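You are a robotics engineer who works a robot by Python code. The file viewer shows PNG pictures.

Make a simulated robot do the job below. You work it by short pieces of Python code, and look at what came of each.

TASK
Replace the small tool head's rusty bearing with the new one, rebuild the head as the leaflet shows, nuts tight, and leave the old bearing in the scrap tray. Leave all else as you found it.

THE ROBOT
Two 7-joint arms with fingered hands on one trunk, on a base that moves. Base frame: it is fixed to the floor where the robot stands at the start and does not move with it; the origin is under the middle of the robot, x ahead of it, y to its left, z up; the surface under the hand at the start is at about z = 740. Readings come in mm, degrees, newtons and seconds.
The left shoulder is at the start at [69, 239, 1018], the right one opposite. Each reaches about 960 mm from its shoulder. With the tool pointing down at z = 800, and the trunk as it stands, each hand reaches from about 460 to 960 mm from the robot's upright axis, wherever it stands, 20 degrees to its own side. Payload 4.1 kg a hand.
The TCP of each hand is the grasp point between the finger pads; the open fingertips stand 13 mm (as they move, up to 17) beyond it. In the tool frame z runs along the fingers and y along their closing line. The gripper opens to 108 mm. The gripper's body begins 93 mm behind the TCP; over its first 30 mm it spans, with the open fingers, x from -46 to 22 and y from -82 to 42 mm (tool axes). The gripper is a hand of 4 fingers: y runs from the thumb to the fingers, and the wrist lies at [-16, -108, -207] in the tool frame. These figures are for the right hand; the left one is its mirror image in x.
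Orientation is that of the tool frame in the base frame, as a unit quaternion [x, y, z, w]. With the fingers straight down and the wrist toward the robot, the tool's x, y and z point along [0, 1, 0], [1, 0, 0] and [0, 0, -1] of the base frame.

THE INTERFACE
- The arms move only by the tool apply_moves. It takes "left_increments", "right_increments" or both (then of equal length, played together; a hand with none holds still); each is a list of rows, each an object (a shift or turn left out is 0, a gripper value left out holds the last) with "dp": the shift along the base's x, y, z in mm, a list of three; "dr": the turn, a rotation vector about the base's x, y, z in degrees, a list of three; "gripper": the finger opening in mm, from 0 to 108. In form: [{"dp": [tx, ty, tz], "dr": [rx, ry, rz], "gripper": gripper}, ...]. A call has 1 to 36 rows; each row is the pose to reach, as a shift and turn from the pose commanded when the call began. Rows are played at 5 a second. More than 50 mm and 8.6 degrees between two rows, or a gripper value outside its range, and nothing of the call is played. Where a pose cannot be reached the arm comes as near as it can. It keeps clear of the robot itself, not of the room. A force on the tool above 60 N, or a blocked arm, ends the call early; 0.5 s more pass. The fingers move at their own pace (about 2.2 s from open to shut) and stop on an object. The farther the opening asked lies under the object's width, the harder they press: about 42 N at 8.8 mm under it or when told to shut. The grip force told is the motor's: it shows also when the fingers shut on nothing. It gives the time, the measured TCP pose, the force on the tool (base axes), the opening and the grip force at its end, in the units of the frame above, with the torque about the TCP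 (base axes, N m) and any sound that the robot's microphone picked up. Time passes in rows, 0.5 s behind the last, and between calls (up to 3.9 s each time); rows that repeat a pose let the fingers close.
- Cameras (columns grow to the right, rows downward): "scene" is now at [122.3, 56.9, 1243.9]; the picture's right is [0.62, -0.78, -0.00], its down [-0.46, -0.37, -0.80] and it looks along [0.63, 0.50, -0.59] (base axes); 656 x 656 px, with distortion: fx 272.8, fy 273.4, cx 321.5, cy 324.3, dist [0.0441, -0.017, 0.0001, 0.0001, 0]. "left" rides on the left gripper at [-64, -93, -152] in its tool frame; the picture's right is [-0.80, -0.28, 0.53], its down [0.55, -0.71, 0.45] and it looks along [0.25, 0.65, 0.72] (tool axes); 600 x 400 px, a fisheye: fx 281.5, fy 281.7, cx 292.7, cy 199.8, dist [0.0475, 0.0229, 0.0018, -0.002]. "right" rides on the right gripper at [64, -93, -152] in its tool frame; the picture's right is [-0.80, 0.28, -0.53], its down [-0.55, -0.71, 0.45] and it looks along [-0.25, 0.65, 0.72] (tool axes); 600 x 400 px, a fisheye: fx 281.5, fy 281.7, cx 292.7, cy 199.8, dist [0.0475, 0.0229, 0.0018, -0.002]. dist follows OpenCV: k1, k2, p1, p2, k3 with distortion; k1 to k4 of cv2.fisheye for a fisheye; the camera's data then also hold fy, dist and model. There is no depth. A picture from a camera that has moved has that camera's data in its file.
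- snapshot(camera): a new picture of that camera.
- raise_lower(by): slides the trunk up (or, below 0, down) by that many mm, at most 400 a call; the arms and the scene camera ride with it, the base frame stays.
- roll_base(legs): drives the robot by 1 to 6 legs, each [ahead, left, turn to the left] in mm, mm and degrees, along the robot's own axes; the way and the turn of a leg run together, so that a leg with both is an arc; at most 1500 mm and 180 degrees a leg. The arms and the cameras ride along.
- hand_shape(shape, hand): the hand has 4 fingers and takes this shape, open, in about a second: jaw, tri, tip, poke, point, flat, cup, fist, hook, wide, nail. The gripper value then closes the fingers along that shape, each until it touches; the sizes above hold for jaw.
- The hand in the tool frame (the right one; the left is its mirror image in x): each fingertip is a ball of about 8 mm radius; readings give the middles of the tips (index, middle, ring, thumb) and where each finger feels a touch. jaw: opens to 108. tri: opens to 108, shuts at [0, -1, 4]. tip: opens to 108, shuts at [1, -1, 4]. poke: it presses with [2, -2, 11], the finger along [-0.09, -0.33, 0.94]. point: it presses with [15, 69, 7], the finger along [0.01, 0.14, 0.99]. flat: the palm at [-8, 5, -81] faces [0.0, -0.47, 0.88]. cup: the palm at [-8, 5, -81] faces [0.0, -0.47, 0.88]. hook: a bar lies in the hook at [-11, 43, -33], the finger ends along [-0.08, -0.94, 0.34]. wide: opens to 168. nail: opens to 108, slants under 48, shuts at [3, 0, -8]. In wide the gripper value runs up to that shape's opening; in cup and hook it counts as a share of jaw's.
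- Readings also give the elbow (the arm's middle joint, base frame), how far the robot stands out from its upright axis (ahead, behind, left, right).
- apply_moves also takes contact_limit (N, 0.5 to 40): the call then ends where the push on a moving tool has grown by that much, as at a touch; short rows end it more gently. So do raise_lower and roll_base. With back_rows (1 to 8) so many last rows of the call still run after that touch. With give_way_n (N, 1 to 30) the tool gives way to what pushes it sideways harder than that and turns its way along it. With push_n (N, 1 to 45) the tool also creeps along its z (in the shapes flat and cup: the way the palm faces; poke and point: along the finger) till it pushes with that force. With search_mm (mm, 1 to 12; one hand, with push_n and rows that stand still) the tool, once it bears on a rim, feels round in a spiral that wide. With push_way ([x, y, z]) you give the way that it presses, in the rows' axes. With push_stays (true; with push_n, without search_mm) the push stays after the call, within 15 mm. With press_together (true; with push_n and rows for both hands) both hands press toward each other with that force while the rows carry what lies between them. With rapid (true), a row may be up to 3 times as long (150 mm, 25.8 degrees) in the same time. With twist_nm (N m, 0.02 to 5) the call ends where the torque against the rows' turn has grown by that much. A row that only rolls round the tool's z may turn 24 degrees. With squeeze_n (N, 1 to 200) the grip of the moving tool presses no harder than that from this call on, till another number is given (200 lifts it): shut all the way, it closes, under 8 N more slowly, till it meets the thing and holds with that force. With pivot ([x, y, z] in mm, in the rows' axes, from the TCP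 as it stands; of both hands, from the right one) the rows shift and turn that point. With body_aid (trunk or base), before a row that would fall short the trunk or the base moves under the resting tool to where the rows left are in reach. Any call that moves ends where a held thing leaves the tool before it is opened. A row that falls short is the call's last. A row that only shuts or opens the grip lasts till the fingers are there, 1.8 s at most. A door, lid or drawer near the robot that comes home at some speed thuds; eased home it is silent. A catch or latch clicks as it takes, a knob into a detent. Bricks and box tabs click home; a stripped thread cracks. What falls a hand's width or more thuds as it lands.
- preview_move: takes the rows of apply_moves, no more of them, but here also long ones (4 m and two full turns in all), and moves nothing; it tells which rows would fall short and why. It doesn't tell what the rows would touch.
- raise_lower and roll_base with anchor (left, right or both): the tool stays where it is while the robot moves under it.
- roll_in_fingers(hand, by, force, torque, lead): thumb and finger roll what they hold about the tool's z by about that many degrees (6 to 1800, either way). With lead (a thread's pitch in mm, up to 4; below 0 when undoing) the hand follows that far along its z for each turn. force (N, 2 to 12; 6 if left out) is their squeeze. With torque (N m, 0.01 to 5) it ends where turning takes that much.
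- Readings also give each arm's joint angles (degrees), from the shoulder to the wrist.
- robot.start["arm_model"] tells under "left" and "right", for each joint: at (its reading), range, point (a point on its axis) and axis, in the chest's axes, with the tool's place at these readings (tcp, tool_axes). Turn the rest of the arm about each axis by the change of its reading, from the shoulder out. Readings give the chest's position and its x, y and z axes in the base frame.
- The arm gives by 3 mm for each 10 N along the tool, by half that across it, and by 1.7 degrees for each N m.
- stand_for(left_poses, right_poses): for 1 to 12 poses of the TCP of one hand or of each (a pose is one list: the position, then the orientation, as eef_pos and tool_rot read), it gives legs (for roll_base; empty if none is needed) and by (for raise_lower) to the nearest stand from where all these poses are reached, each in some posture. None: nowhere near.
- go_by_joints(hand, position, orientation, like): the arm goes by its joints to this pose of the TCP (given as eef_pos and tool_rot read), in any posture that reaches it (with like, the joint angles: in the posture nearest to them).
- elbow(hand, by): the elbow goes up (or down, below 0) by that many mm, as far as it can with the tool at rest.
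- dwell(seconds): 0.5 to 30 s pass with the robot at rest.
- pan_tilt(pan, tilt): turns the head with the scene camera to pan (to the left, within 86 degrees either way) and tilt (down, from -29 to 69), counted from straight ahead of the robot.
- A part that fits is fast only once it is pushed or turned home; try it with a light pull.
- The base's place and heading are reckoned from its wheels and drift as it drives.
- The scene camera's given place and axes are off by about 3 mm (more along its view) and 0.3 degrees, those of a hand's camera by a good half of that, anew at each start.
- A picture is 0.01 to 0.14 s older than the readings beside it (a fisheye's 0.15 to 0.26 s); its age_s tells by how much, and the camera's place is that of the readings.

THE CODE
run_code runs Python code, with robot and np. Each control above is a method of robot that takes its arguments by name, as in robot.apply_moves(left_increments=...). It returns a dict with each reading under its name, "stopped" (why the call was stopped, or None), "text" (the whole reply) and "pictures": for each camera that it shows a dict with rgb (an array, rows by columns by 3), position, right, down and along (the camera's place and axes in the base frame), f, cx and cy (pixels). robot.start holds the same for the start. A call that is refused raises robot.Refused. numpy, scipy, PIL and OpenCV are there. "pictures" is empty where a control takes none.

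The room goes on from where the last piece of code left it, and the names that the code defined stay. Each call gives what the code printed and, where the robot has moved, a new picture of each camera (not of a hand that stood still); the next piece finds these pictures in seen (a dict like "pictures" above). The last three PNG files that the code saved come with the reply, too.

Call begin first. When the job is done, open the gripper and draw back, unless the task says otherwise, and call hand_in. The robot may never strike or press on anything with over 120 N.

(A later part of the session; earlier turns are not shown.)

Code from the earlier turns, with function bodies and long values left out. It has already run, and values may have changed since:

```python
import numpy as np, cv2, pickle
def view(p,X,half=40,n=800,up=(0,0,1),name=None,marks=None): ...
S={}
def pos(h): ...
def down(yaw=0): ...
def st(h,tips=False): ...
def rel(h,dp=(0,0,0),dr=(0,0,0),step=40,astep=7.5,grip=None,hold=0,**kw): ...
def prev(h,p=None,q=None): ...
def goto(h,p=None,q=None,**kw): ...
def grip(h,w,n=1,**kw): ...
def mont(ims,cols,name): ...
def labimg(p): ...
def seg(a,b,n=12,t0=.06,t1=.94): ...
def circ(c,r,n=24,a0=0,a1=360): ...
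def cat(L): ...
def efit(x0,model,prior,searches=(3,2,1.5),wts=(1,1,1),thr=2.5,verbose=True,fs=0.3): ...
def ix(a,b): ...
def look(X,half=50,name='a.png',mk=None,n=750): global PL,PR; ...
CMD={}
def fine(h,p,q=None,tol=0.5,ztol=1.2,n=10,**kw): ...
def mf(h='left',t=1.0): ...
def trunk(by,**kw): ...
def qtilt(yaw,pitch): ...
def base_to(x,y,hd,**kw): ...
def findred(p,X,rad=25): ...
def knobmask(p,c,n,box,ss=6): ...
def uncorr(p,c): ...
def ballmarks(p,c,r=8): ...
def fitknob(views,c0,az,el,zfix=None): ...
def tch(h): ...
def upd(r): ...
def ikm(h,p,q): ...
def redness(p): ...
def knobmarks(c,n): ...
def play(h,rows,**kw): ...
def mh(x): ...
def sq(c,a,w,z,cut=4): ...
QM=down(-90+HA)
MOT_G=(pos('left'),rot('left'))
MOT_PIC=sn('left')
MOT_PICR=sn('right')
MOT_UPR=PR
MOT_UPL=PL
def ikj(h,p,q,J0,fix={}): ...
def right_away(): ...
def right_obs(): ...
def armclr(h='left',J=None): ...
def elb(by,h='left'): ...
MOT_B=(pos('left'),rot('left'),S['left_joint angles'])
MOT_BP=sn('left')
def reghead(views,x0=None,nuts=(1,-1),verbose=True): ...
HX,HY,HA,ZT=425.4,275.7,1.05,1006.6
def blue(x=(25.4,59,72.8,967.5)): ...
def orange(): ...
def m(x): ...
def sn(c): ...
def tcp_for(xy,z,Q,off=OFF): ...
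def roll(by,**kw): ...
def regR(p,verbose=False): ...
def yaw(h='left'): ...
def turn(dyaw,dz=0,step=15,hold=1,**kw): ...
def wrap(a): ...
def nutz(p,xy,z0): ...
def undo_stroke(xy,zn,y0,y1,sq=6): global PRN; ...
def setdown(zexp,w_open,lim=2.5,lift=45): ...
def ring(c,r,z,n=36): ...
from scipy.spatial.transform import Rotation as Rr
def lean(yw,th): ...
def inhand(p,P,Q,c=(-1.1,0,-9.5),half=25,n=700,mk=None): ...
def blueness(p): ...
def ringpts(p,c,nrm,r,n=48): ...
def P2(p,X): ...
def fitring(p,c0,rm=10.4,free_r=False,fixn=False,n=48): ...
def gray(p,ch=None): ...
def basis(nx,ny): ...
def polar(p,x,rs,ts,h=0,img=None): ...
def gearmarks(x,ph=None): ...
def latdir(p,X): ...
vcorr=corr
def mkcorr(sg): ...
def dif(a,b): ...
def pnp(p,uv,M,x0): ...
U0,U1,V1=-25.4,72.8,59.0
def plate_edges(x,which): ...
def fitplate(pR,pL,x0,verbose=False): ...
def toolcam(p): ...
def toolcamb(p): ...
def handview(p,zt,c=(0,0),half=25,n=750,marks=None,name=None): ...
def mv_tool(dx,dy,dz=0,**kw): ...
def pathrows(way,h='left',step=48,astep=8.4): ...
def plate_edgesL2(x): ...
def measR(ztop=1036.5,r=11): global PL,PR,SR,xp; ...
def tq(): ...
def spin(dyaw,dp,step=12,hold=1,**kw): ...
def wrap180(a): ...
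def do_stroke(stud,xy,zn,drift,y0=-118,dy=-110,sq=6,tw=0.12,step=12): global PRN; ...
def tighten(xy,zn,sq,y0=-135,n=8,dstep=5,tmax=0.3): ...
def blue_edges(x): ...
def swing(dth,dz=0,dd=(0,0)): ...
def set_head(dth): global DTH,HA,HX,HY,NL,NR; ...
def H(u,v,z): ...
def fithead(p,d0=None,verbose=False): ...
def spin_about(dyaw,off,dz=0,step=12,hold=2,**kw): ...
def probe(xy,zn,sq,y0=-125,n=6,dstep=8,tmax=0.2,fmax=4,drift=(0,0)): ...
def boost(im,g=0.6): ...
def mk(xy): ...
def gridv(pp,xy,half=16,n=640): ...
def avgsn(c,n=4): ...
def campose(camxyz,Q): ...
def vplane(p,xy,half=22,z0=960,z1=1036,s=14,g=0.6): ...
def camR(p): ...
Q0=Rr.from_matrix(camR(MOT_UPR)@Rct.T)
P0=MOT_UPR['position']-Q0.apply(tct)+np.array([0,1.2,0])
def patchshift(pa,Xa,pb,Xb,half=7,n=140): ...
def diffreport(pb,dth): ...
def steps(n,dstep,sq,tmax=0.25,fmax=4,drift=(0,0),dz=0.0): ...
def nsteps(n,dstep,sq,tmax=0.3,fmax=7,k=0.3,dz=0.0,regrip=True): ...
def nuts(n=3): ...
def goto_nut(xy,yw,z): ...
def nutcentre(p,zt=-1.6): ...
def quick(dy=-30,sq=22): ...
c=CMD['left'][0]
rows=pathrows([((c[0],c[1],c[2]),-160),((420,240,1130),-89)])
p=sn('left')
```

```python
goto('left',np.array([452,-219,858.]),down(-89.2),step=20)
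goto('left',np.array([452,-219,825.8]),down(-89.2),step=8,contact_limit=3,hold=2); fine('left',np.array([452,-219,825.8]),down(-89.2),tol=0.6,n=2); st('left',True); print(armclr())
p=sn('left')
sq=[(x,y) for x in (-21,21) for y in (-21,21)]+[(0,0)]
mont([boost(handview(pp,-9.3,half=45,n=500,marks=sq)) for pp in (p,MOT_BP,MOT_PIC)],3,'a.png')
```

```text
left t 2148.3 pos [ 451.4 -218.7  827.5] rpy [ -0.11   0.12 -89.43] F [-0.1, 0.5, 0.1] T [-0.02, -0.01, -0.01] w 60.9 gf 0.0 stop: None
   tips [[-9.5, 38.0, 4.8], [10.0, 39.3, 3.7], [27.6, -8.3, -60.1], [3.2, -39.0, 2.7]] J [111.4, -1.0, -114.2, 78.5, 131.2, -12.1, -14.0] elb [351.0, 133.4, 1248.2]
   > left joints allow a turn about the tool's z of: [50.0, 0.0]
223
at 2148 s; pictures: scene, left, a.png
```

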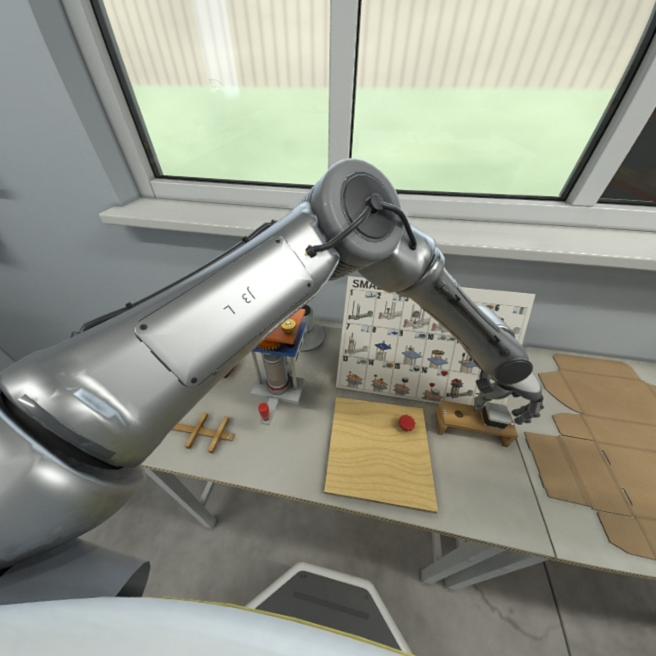

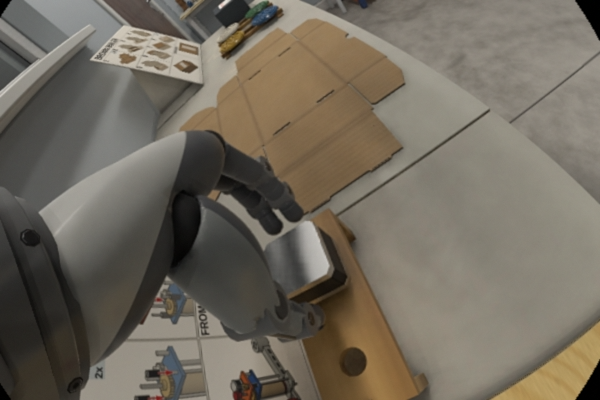

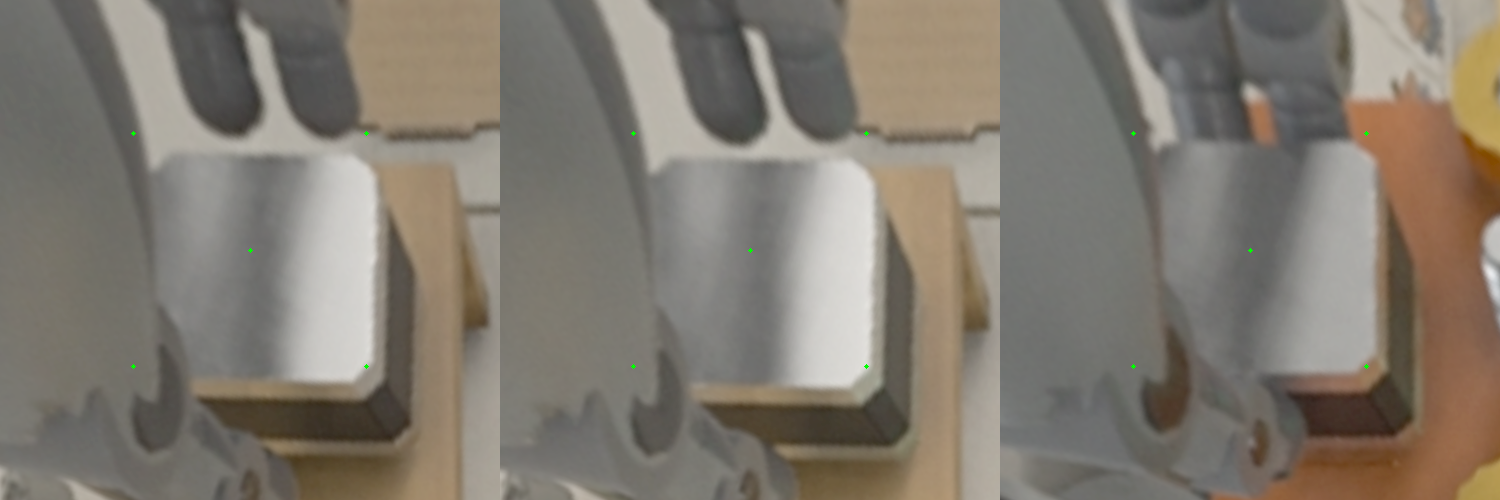

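```python
mv_tool(-0.3,-2.0); grip('left',48,n=2); grip('left',0,n=3,squeeze_n=12); st('left',True)
p1=sn('left')
rel('left',(0,0,6)); print(mf())
goto('left',np.array(CMD['left'][0])+[0,0,45],CMD['left'][1],step=10,hold=2); st('left',True)
p2=sn('left'); MOT_H=p2
mont([boost(handview(pp,-9.3,half=45,n=500,marks=sq)) for pp in (p1,p2,MOT_UPL)],3,'a.png')
```

```text
left t 2151.7 pos [ 452.  -217.3  826.2] rpy [ -0.11   0.   -89.31] F [-0.1, -0.3, 0.3] T [-0.03, 0.0, 0.02] w 37.7 gf 11.7 stop: None
   tips [[-9.1, 26.1, 4.0], [8.9, 27.6, 4.4], [26.8, -5.6, -69.4], [1.7, -27.1, 2.7]] J [111.6, -0.9, -114.4, 78.9, 131.2, -11.7, -13.9] elb [353.4, 134.9, 1251.2]
   > left_mean force: [0.16, -0.33, 0.02]
   > left_touch: [[-9.7, 21.4, 4.2], [9.1, 21.1, 4.0], -, [2.2, -21.6, 3.1]]
   > right_mean force: [0.26, -0.06, 0.0]
   > left joints allow a turn about the tool's z of: [50.0, 0.0]
[ 0.49 -0.15 -2.82]
left t 2155.3 pos [ 452.2 -215.9  878.3] rpy [ -0.11   0.12 -89.43] F [0.6, -0.2, -3.6] T [0.03, 0.02, 0.0] w 37.3 gf 11.8 stop: None
   tips [[-11.1, 25.9, 4.0], [9.9, 27.3, 3.6], [26.8, -4.7, -71.1], [1.7, -27.1, 2.7]] J [115.4, 3.0, -111.0, 82.2, 130.8, -14.8, -12.0] elb [349.5, 147.4, 1289.7]
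   > left_mean force: [-0.15, 0.0, -2.52]
   > left_touch: [[-10.0, 19.7, 3.8], [9.3, 20.9, 4.0], -, [1.9, -20.8, 2.8]]
   > right_mean force: [-0.31, 0.05, 0.0]
   > left joints allow a turn about the tool's z of: [50.0, 0.0]
at 2155 s; pictures: scene, left, a.png
```

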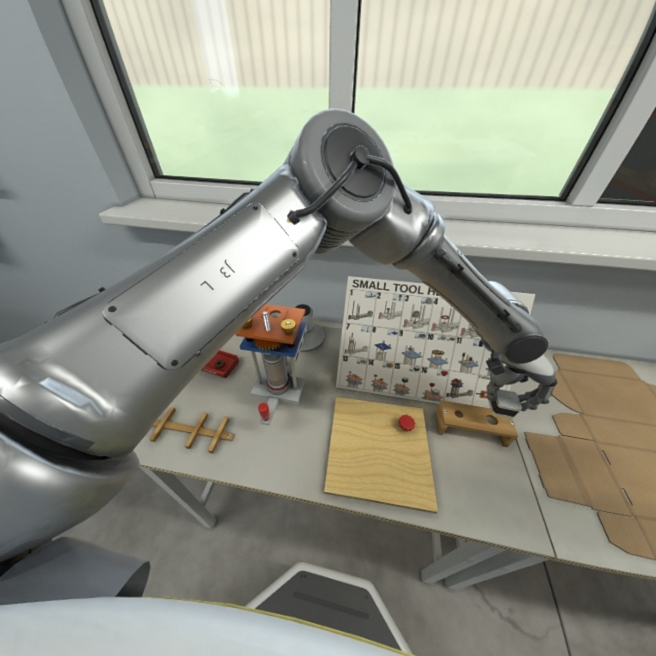

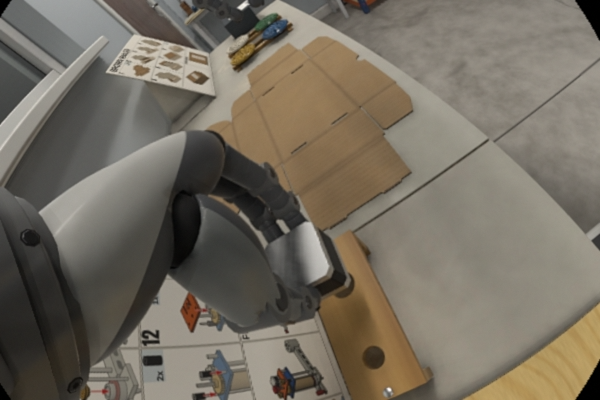

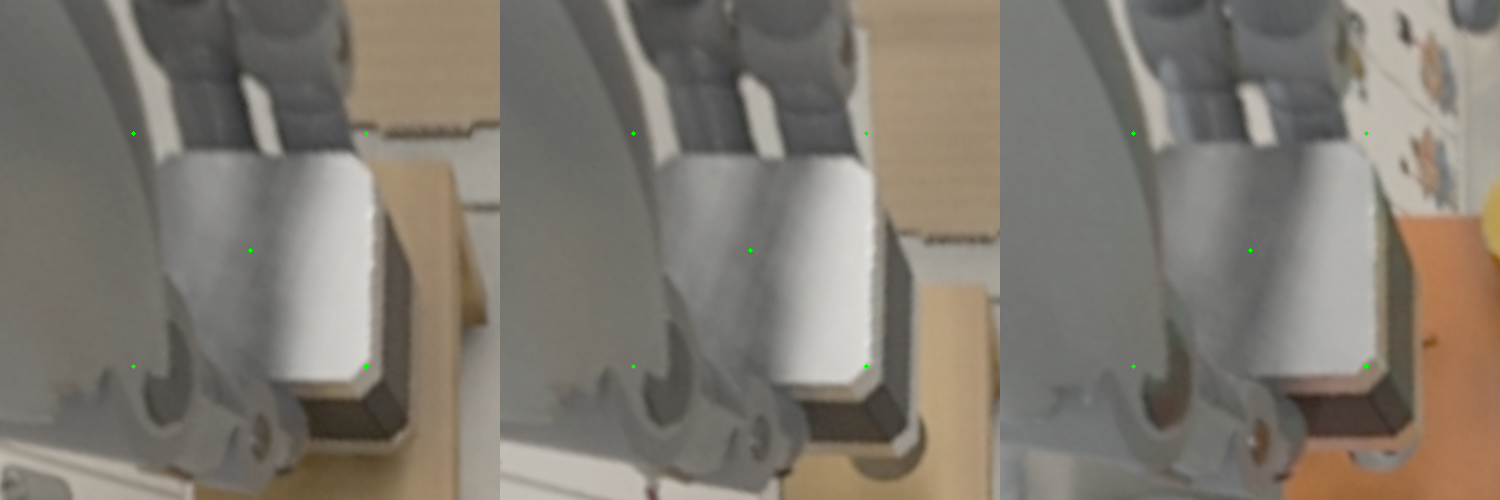

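```python
for P in [(435,-195,950),(420,-100,1055),(420,100,1130),(471.6,275,1125)]:
    t=prev('left',np.array(P,float),QM)
    if not t.startswith('every'): print(t[:300]); break
    r=goto('left',np.array(P,float),QM,step=35); print(pos('left'),S['left_elbow'],S['left_joint angles'],armclr(),r['stopped'],tch('left'))
    if r['stopped']: break
st('left',True)
```

```text
[ 435.  -194.4  949. ] [335.4, 174.9, 1354.3] [123.9, 9.8, -109.8, 91.5, 134.9, -14.6, -10.3] 287 None [[-10.1, 20.3, 3.7], [10.3, 21.0, 4.2], [2.3, -21.4, 3.3]]
[ 419.5  -99.8 1057.9] [311.5, 282.3, 1434.3] [130.6, 29.1, -106.1, 107.4, 137.2, -20.4, -11.6] 299 None [[-9.9, 19.9, 4.3], [10.5, 20.7, 3.7], [1.9, -21.4, 2.6]]
[ 419.3  101.1 1129.4] [252.8, 485.4, 1434.2] [129.6, 60.8, -103.4, 120.4, 142.8, -37.4, -26.1] 255 None [[-8.7, 20.6, 3.5], [9.6, 21.3, 3.6], [1.7, -21.6, 3.9]]
[ 471.   276.7 1127.8] [207.0, 586.9, 1375.0] [119.4, 78.1, -101.0, 111.1, 145.5, -57.4, -46.8] 252 None [[-9.7, 20.2, 5.3], [10.2, 21.3, 4.1], [1.1, -20.8, 2.6]]
left t 2161.7 pos [ 471.   276.7 1127.8] rpy [ -0.12  -0.11 -88.85] F [0.9, -0.5, -3.1] T [0.02, 0.01, -0.01] w 36.6 gf 11.9 stop: None
   tips [[-10.5, 26.1, 5.0], [9.6, 26.5, 4.3], [26.8, -4.7, -71.1], [1.7, -27.1, 2.7]] J [119.4, 78.1, -101.0, 111.1, 145.5, -57.4, -46.8] elb [207.0, 586.9, 1375.0]
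   > left_touch: [[-9.7, 20.2, 5.3], [10.2, 21.3, 4.1], -, [1.1, -20.8, 2.6]]
   > left joints allow a turn about the tool's z of: [150.0, -230.0]
at 2162 s; pictures: scene, left
```

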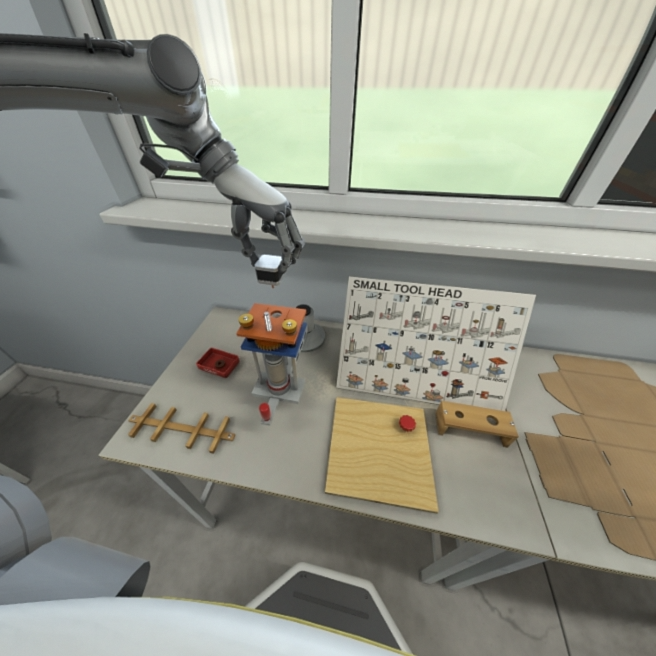

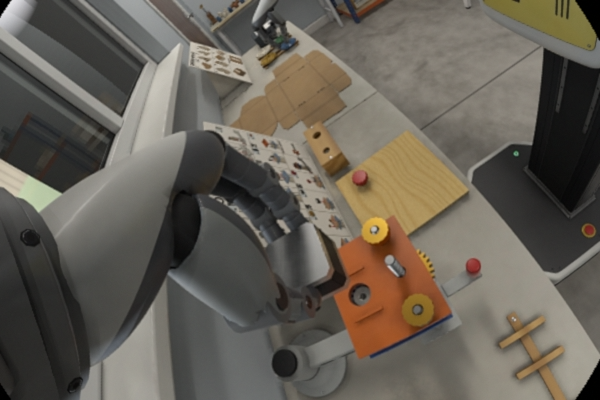

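```python
right_obs(); goto('right',P0,Q0,step=15,hold=2,contact_limit=4)
goto('left',np.array([471.4,275.0,1073.2]),QM,step=15,hold=2); fine('left',np.array([471.4,275.0,1073.2]),QM,tol=0.6,n=3); st('left')
PR=avgsn('right',3); PL=sn('left')
Xm=H(45.5,0,1030)
mont([boost(view(MOT_UPR,Xm,45,750)),boost(view(PR,Xm,45,750)),boost(view(MOT_UPL,Xm,45,750)),boost(view(PL,Xm,45,750))],2,'a.png')
```

```text
right t 2169.2 pos [435.4 115.2 991.2] rpy [  9.72 -34.9    4.27] F [-0.5, 0.2, -0.2] T [0.02, 0.03, -0.05] w 10.3 gf 0.1 stop: None
   > left_mean force: [0.07, -0.14, -2.72]
   > left_touch: [[-8.9, 20.2, 4.0], [9.5, 21.2, 3.8], -, [2.3, -20.9, 3.2]]
   > right_mean force: [0.2, 0.1, -0.16]
   > right joints allow a turn about the tool's z of: [320.0, -20.0]
left t 2177.7 pos [ 470.6  274.6 1073.2] rpy [ -0.    -0.11 -88.85] F [-0.5, 0.5, -1.5] T [-0.03, 0.0, 0.01] w 37.8 gf 11.7 stop: None
   > left_touch: [[-9.6, 21.0, 3.6], [10.1, 22.0, 4.1], -, [2.7, -21.0, 2.7]]
   > left joints allow a turn about the tool's z of: [160.0, -40.0]
at 2178 s; pictures: scene, right, left, a.png
```

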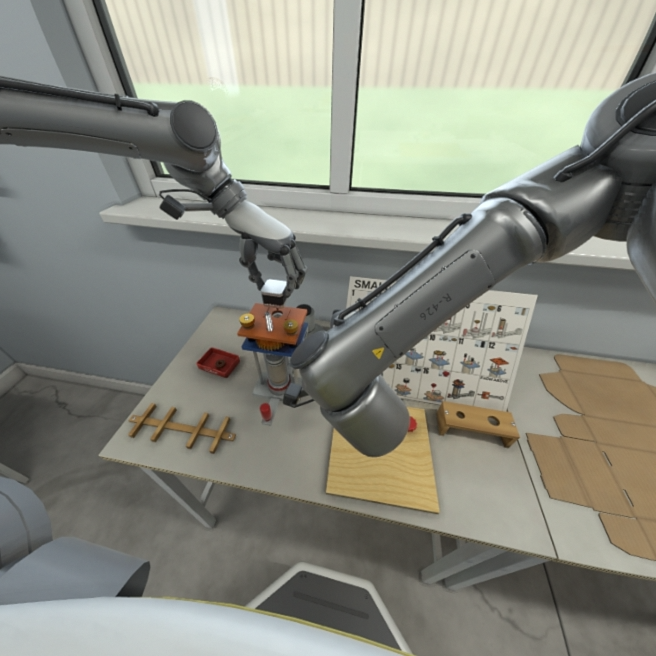

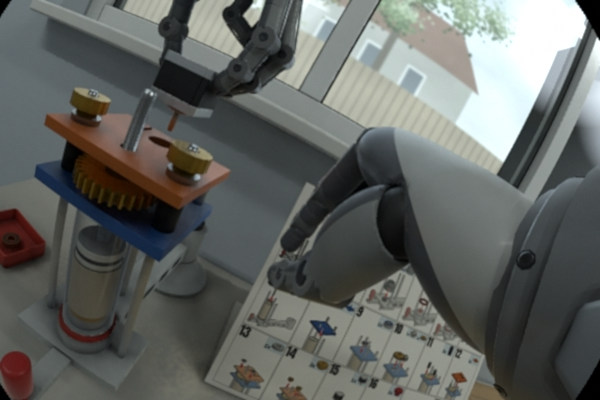

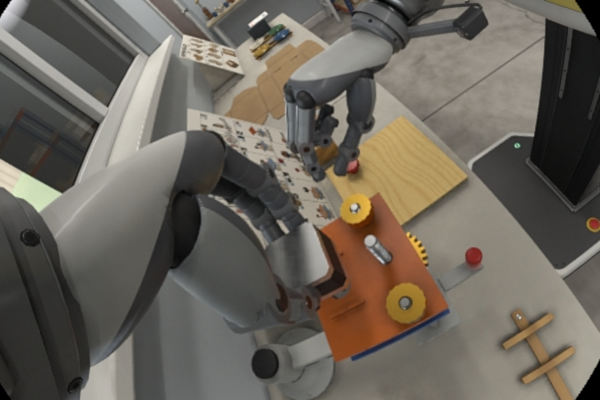

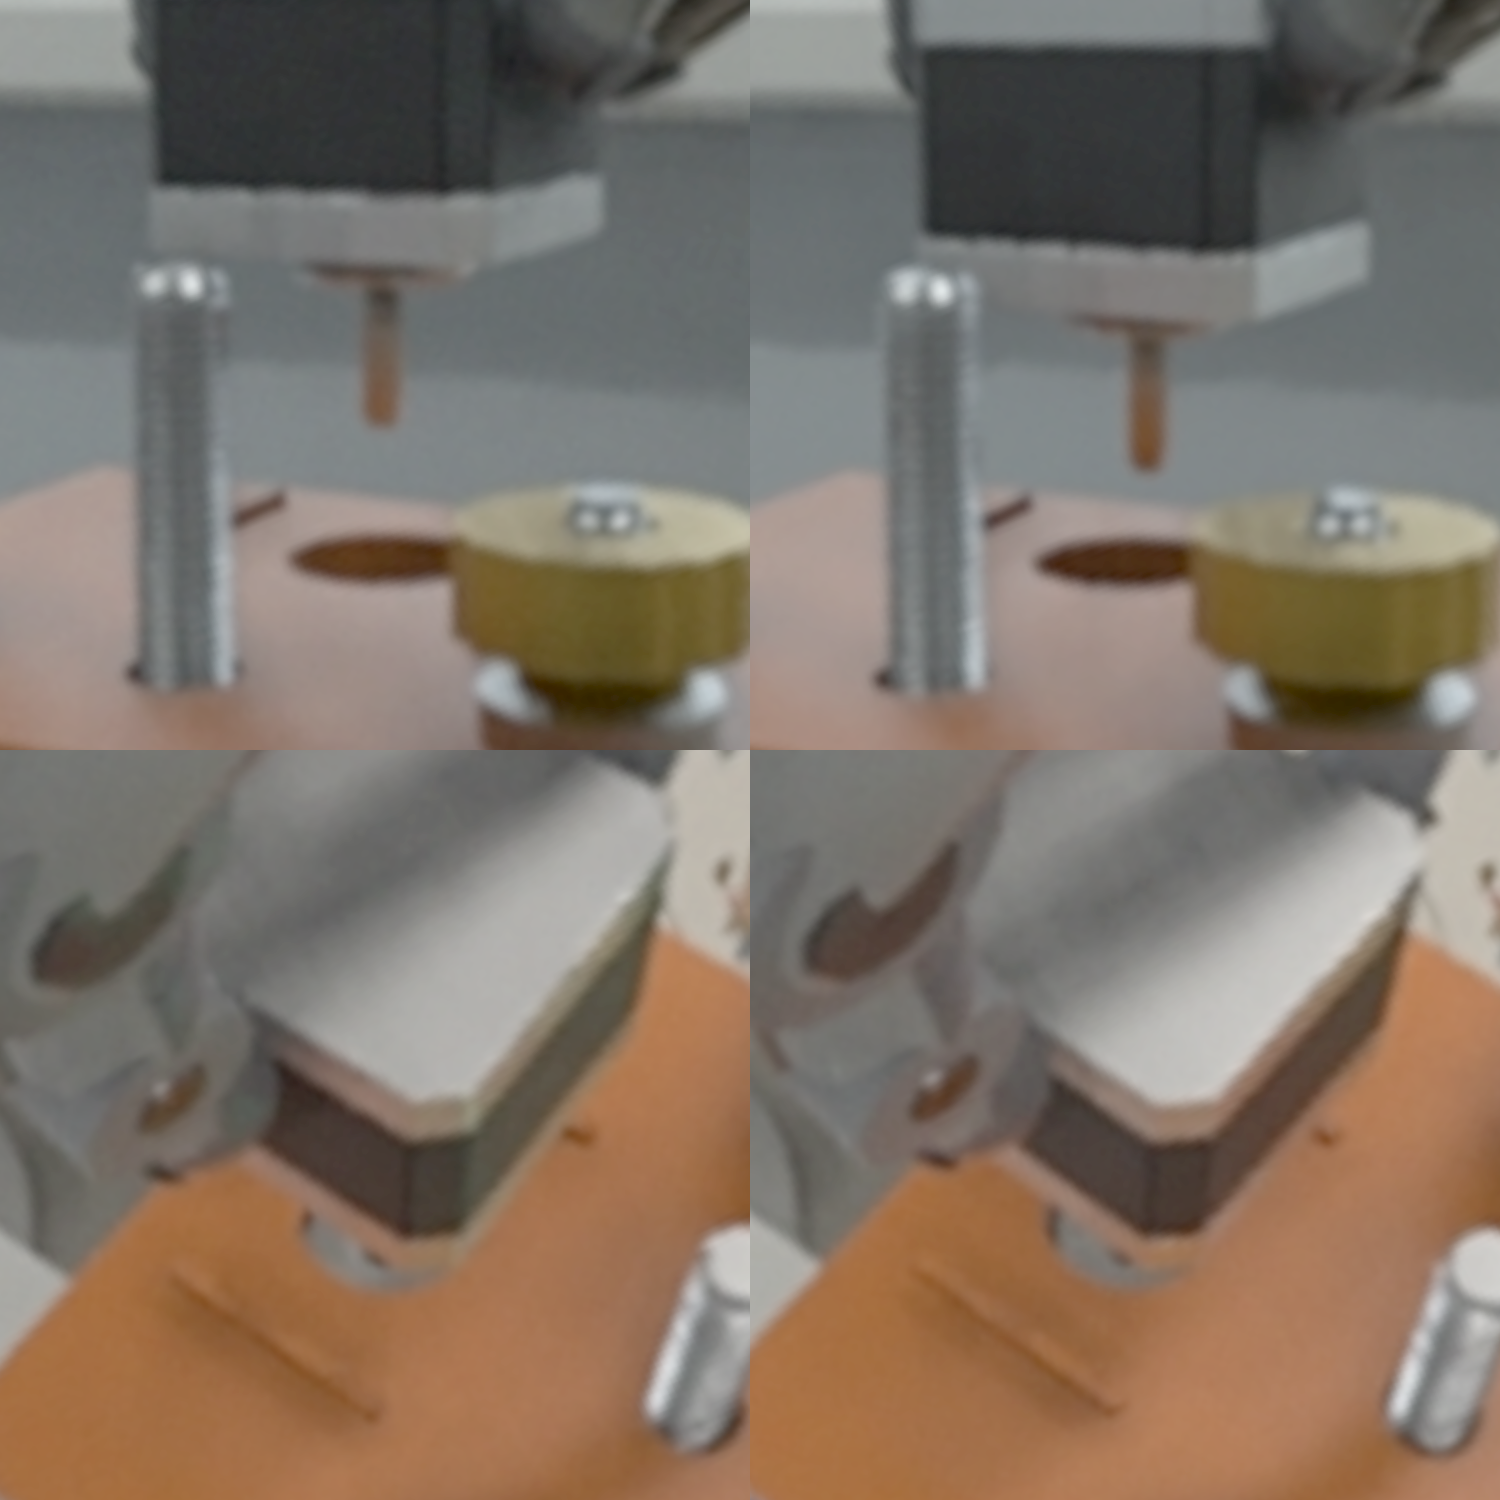

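```python
print(latdir(PR,Xm),latdir(PL,Xm)); d=vcorr(1.8,-0.3,Xm); print(d)
rel('left',(d[0],d[1],-9)); st('left')
def motor_edges(x,which):
    R_=Rr.from_euler('xyz',[x[4],x[5],x[3]],degrees=True); c=np.array(x[:3]); W=lambda u,v,z: c+R_.apply([u,v,z]); a=21.1; b=17.2
    if which=='R':
        L=[seg(W(-a,-b,8),W(-a,8,8),10),seg(W(-b,-a,8),W(b,-a,8),8),seg(W(-a,-b,30),W(-a,b,30),8),seg(W(-a,b,10),W(-a,b,20),0+4),seg(W(b,-a,1),W(b,-a,7),3),seg(W(-b,-a,0),W(b,-a,0),6)]
        lt=np.append(latdir(PR,c),0)
        for s in (-2.5,2.5): L.append(seg(W(0,0,-5)+s*lt,W(0,0,-14)+s*lt,6))
    else:
        L=[seg(W(-a,-b,38),W(-a,b,38),10),seg(W(-b,a,38),W(3,a,38),6),seg(W(-b,-a,38),W(3,-a,38),6),seg(W(-a,-b,8),W(-a,b,8),10),seg(W(-b,a,8),W(0,a,8),6),seg(W(-a,-b,30),W(-a,b,30),10)]
    return cat(L)
Xm=H(45.5,0,1020)
look(Xm,half=40,mk=[H(45.5,0,1006.6)])
```

```text
[ 0.45 -0.89] [-0.78 -0.62]
[-1.41  1.3 ]
left t 2178.4 pos [ 469.7  276.5 1064.6] rpy [ -0.    -0.11 -88.85] F [-0.1, -0.4, -3.3] T [-0.02, -0.01, -0.02] w 37.5 gf 11.9 stop: None
   > left_touch: [[-8.9, 21.1, 4.1], [10.4, 21.2, 4.2], -, [1.8, -20.4, 2.6]]
   > left joints allow a turn about the tool's z of: [160.0, -30.0]
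at 2178 s; pictures: scene, left, a.png
```

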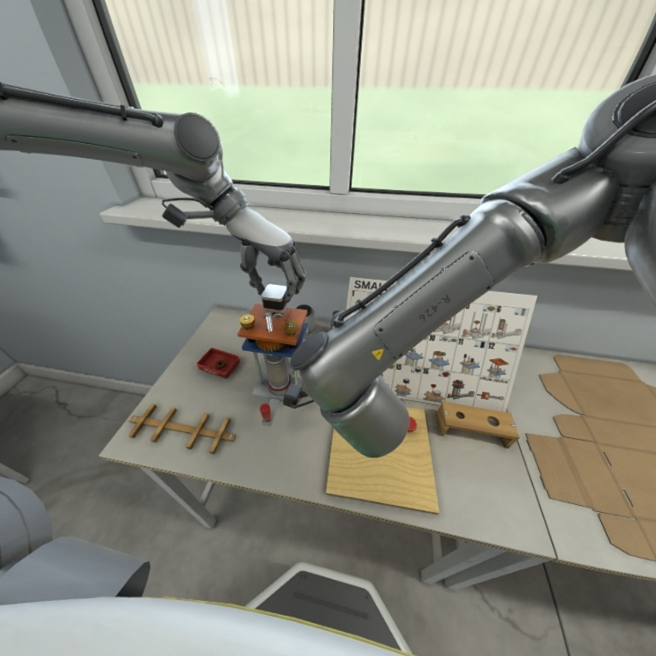

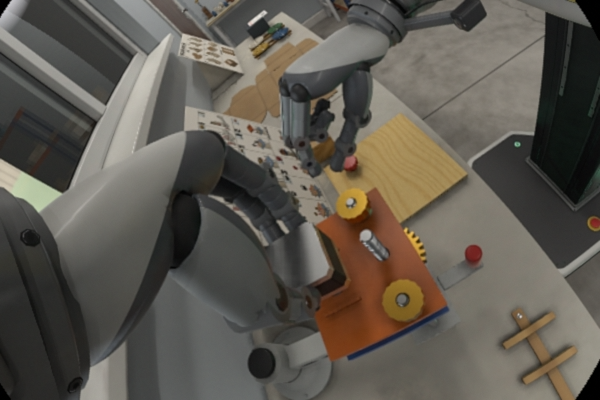

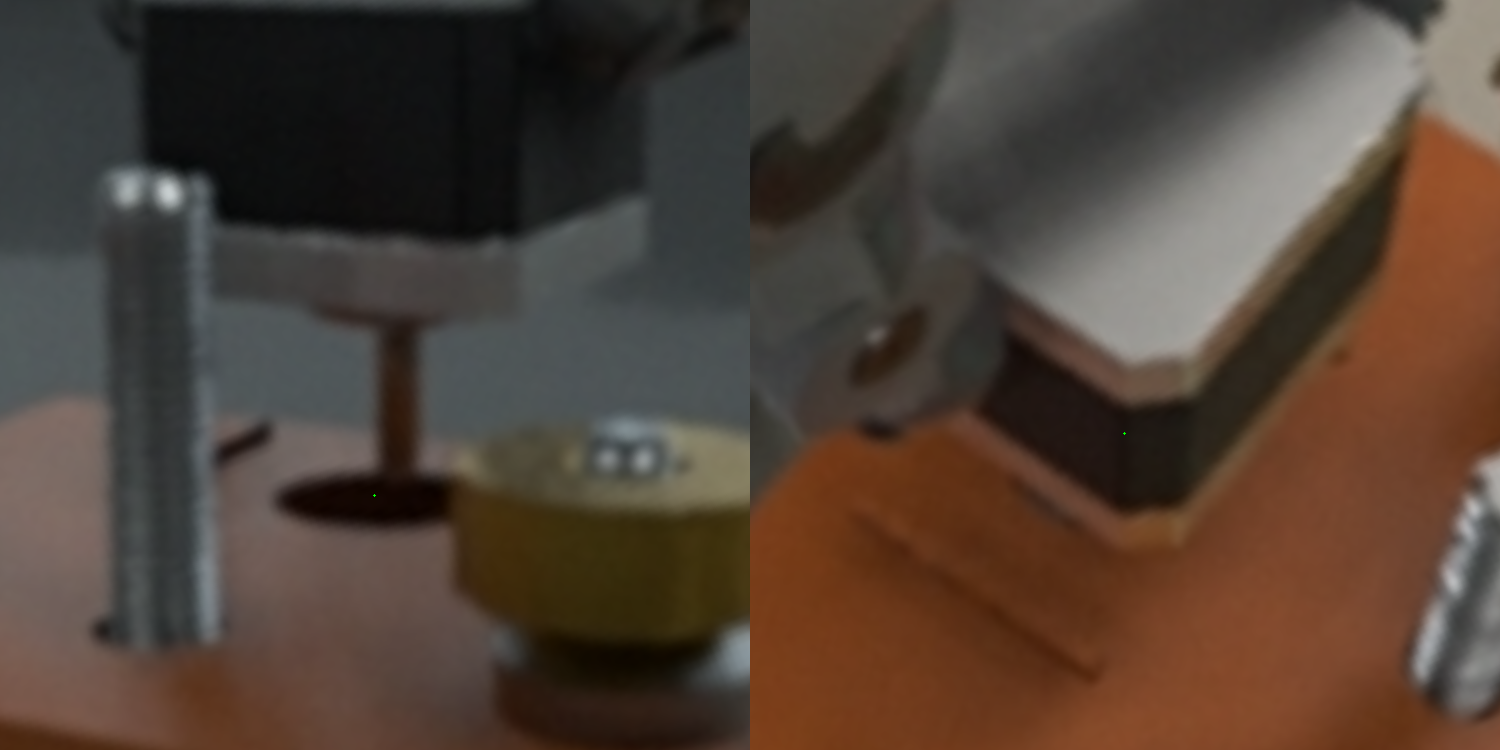

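```python
def plate_edgesL3(x):
    R_=Rr.from_euler('z',x[3],degrees=True); c=np.array(x[:3]); W=lambda u,v,z: c+R_.apply([u,v,z])
    L=[seg(W(U0,V1,0),W(U1,V1,0),18),seg(W(U0,20,0),W(U0,-25,0),10),seg(W(U1,V1,0),W(U1,38,0),5),seg(W(U0,-V1,0),W(U0+6,-V1,0),2),seg(W(5,-V1,0),W(22,-V1,0),5)]
    return cat(L)
def holeR(x): return cat([circ(np.array(H(45.5,0,1006.6))+np.array(x),12,16,20,230)])
def fitmotor(pR,pL,z0,show=None):
    labimg(pR); labimg(pL)
    xp,_=efit([HX,HY,1006.6,HA],lambda x:[(pL,*plate_edgesL3(x))],(3,3,0.3,1),searches=(5,3,1.5),verbose=False)
    cL=np.array(xp[:3])+Rr.from_euler('z',xp[3],degrees=True).apply([45.5,0,0]); cM=H(45.5,0,1006.6)
    qL=dict(pL); qL['position']=pL['position']+(cM-cL)
    xr,_=efit([HX,HY,1006.6,HA,0,0],lambda x:[(pR,*plate_edges(x,'R'))],(1,2,2,0.5,0.2,0.2),searches=(4,2.5,1.5),verbose=False)
    cR=np.array(xr[:3])+Rr.from_euler('z',xr[3],degrees=True).apply([45.5,0,0])
    qR=dict(pR); qR['position']=pR['position']+(cM-cR)
    x,sd=efit([cM[0],cM[1],z0,HA,0,0],lambda x:[(qR,*motor_edges(x,'R')),(qL,*motor_edges(x,'L'))],(3,3,3,2,1,1),searches=(4,2.5,1.5),verbose=True)
    tip=np.array(x[:3])+Rr.from_euler('xyz',[x[4],x[5],x[3]],degrees=True).apply([0,0,-22])
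    print('centre off',np.round(x[:3]-cM,2),'yaw-plate %.2f'%(x[3]-xp[3]),'tilt',np.round(x[4:],2),'tip off',np.round(tip-cM,2),'sd',np.round(sd,2))
    if show: mont([boost(view(qR,np.array(x[:3])+[0,0,10],45,750,marks=motor_edges(x,'R')[0])),boost(view(qL,np.array(x[:3])+[0,0,10],45,750,marks=np.concatenate([motor_edges(x,'L')[0]])))],2,show)
    return x
fitmotor(MOT_PICR,MOT_PIC,1006.6,'b.png'); fitmotor(MOT_UPR,MOT_UPL,1044); xm=fitmotor(PR,PL,1029.5,'a.png')
```

```text
n/med res [(23, 0.3), (45, 0.12)]
centre off [ 0.44 -1.4   0.27] yaw-plate -0.09 tilt [-0.57 -0.87] tip off [  0.77  -1.61 -21.73] sd [0.14 0.21 0.14 0.35 0.3  0.26]
n/med res [(49, 0.25), (44, 0.2)]
centre off [ 0.24 -0.   39.48] yaw-plate 0.31 tilt [ 0.19 -0.56] tip off [ 0.46  0.08 17.48] sd [0.14 0.14 0.11 0.39 0.21 0.25]
n/med res [(47, 0.21), (44, 0.18)]
centre off [ 0.34 -2.04 25.4 ] yaw-plate -0.95 tilt [-0.44 -0.96] tip off [ 0.71 -2.21  3.4 ] sd [0.13 0.13 0.11 0.36 0.21 0.24]
at 2178 s; pictures: b.png, a.png
```

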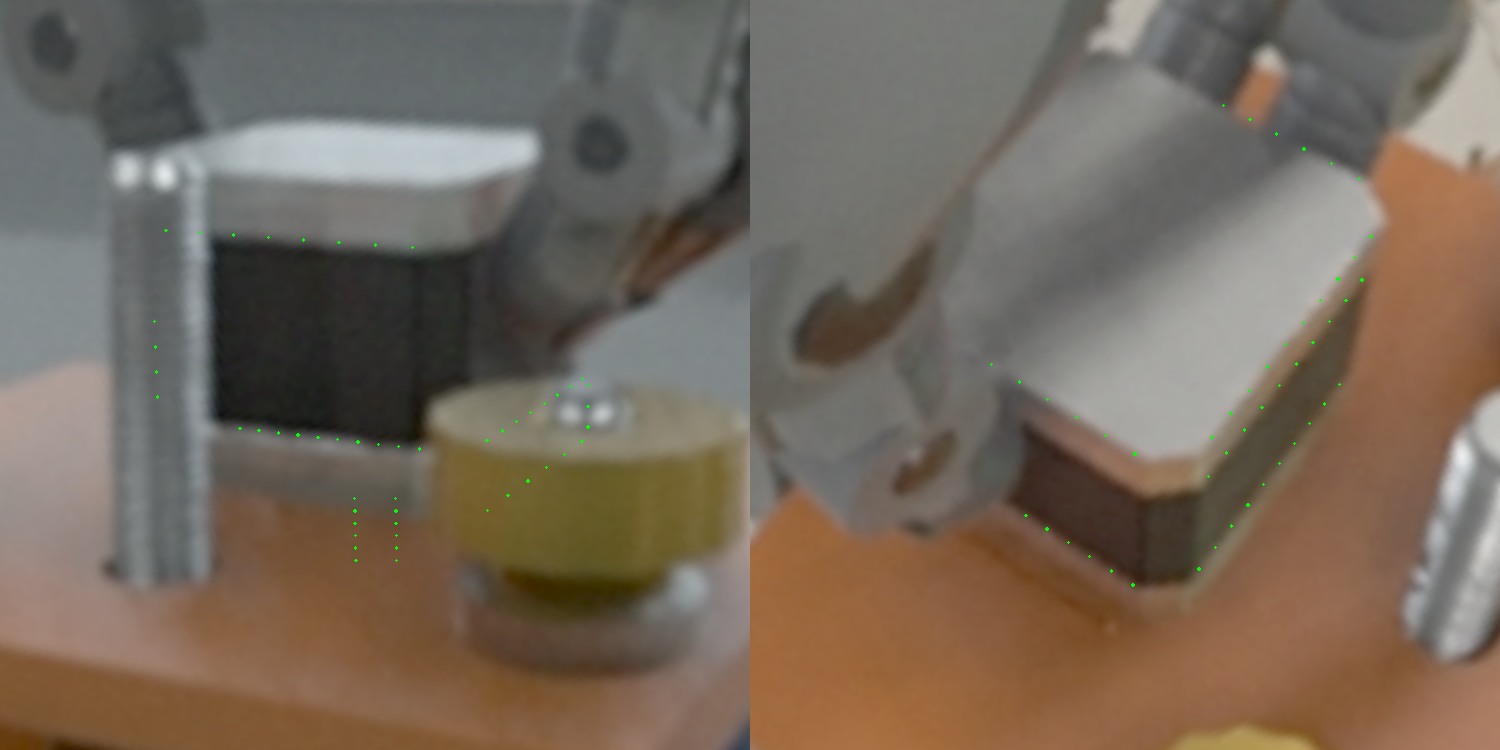

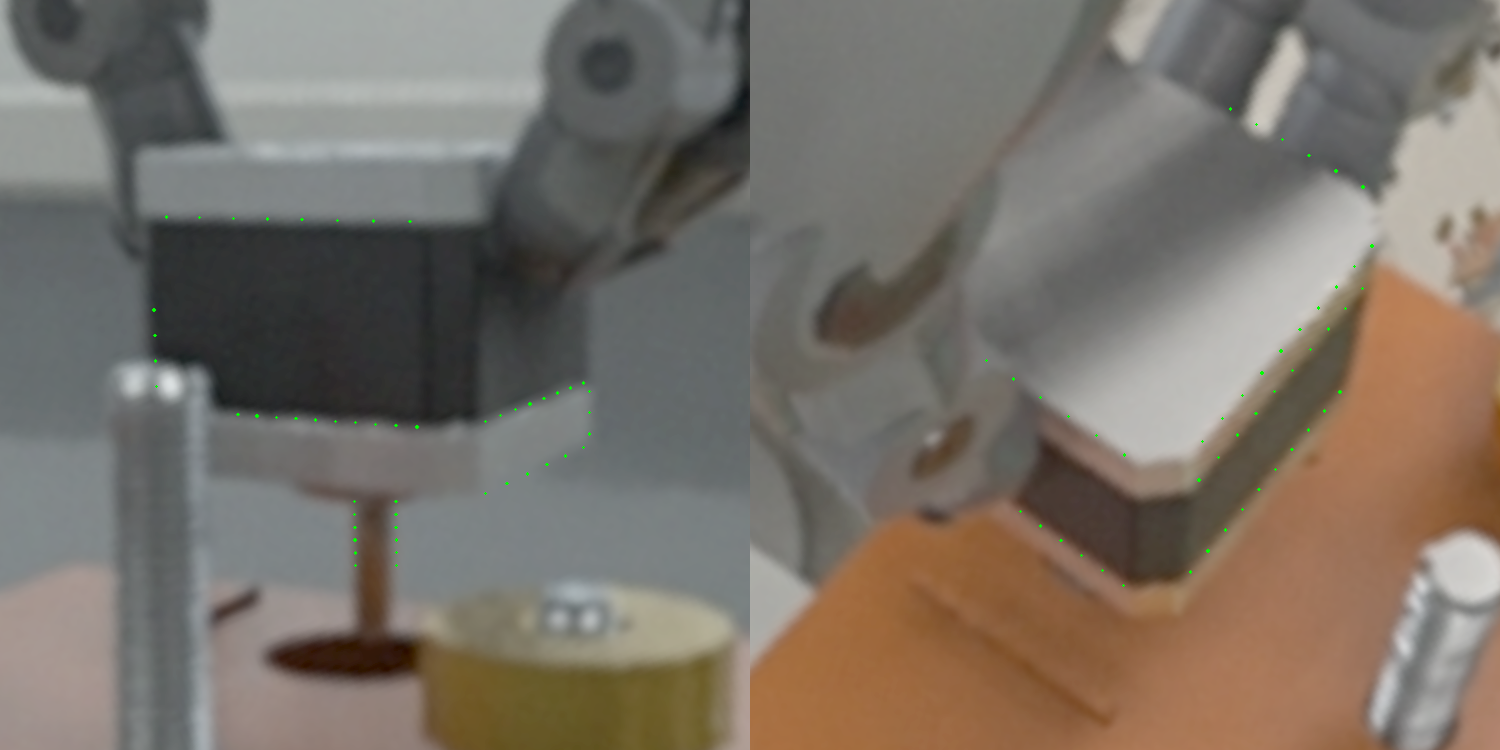

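```python
spin(0.9,(-0.1,1.1,-11),hold=2); st('left'); print(mf())
PR=sn('right'); PL=sn('left'); xm=fitmotor(PR,PL,1021,'a.png')
```

```text
left t 2179.5 pos [ 470.   277.  1054.1] rpy [ -0.12  -0.23 -87.94] F [-0.1, 0.2, -2.2] T [-0.01, 0.01, 0.02] w 36.9 gf 12.6 stop: None
   > left_mean force: [-0.14, -0.34, -2.47]
   > left_touch: [[-9.9, 20.2, 4.7], [9.7, 20.6, 5.2], -, [1.6, -21.5, 3.3]]
   > right_mean force: [-0.24, 0.08, -0.12]
   > left joints allow a turn about the tool's z of: [160.0, -30.0]
[-0.41 -0.11 -2.38]
n/med res [(37, 0.28), (43, 0.15)]
centre off [ 0.82 -0.63 14.18] yaw-plate -0.19 tilt [ 1.27 -1.9 ] tip off [ 1.54 -0.13 -7.8 ] sd [0.14 0.16 0.12 0.36 0.23 0.24]
at 2180 s; pictures: scene, left, a.png
```

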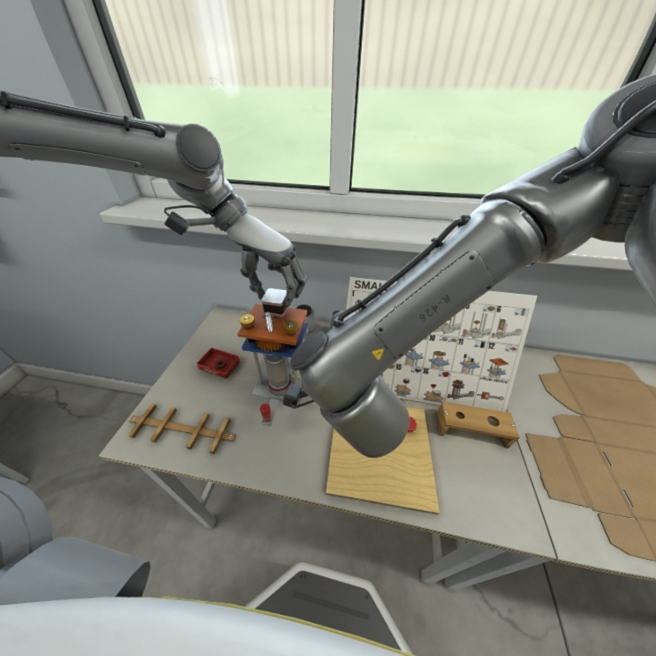

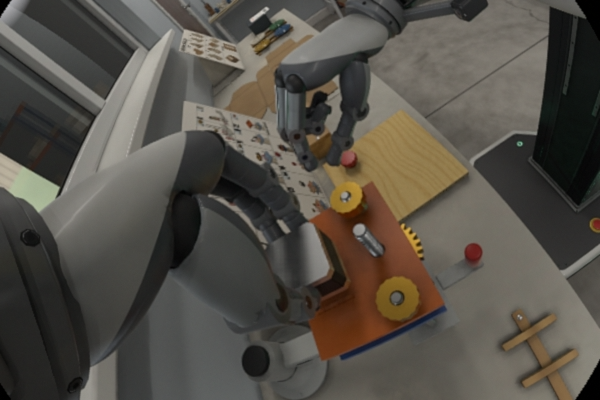

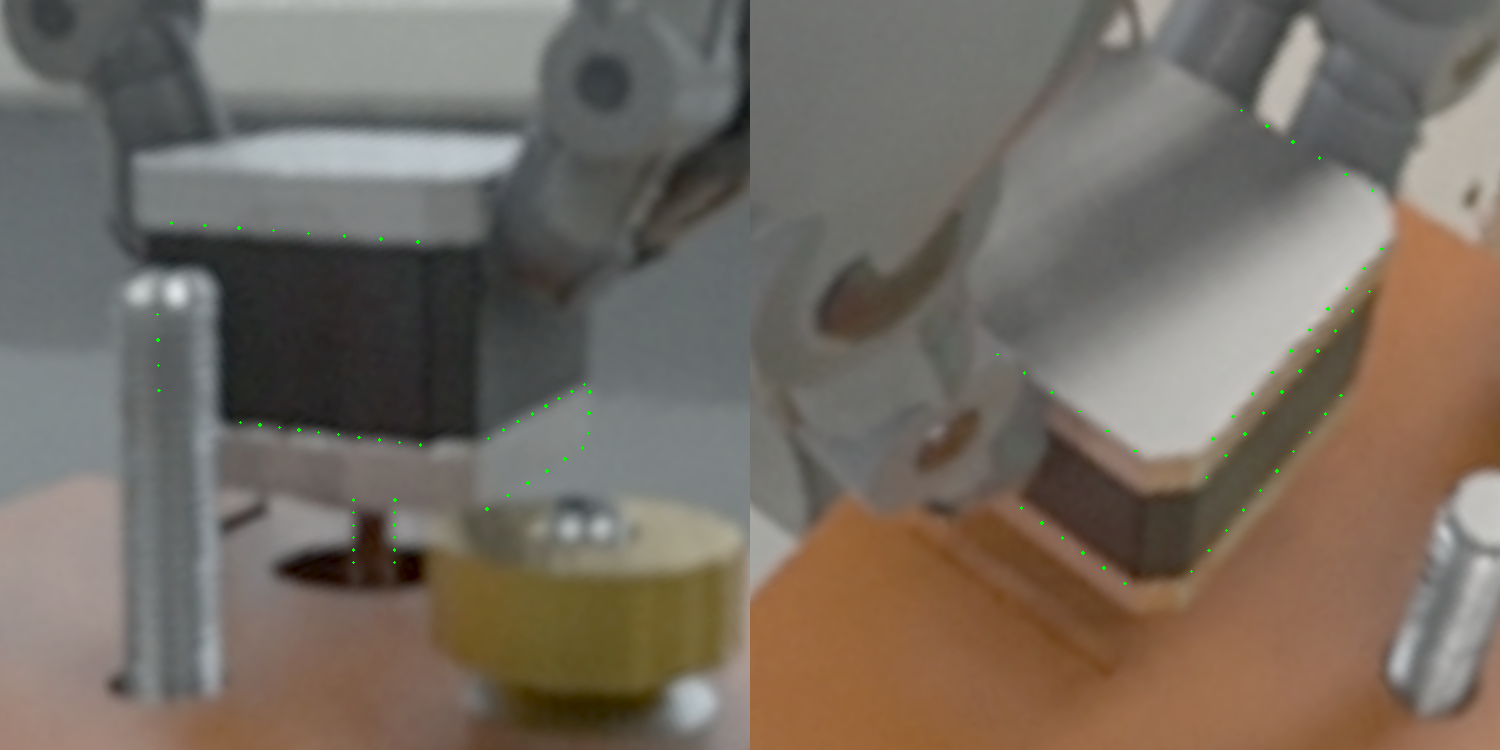

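```python
rel('left',(-0.4,-0.2,-1.5))
for k in range(9):
    rel('left',(0,0,-2 if k<5 else -1.5)); F=mf(); print(pos('left'),F,tq())
    if F[2]>-0.5 or np.hypot(F[0],F[1])>2.5: break
PR=sn('right'); PL=sn('left'); xm=fitmotor(PR,PL,pos('left')[2]-33.3,'a.png')
```

```text
[ 469.8  278.3 1050.7] [ 0.08  0.18 -2.77] [ 0.02 -0.01  0.04]
[ 470.2  276.8 1049.2] [ 0.13 -0.09 -2.62] [-0.01  0.04  0.02]
[ 468.6  277.2 1046.9] [-0.01  0.09 -2.51] [-0.01  0.01  0.01]
[ 470.   276.7 1044. ] [ 0.19  0.01 -2.61] [-0.03 -0.03  0.03]
[ 468.9  276.9 1042.7] [-0.15  0.02 -2.74] [-0.01 -0.02 -0.01]
[ 469.4  277.7 1041.4] [ 0.21 -0.34 -0.75] [-0.05 -0.03  0.  ]
[ 469.5  277.5 1041.3] [-1.2  -0.02  2.46] [-0.03 -0.01  0.02]
n/med res [(27, 0.38), (43, 0.12)]
centre off [ 0.68 -1.16 -0.04] yaw-plate -0.59 tilt [-0.72 -1.08] tip off [  1.09  -1.44 -22.03] sd [0.14 0.23 0.14 0.37 0.32 0.26]
at 2193 s; pictures: scene, left, a.png
```

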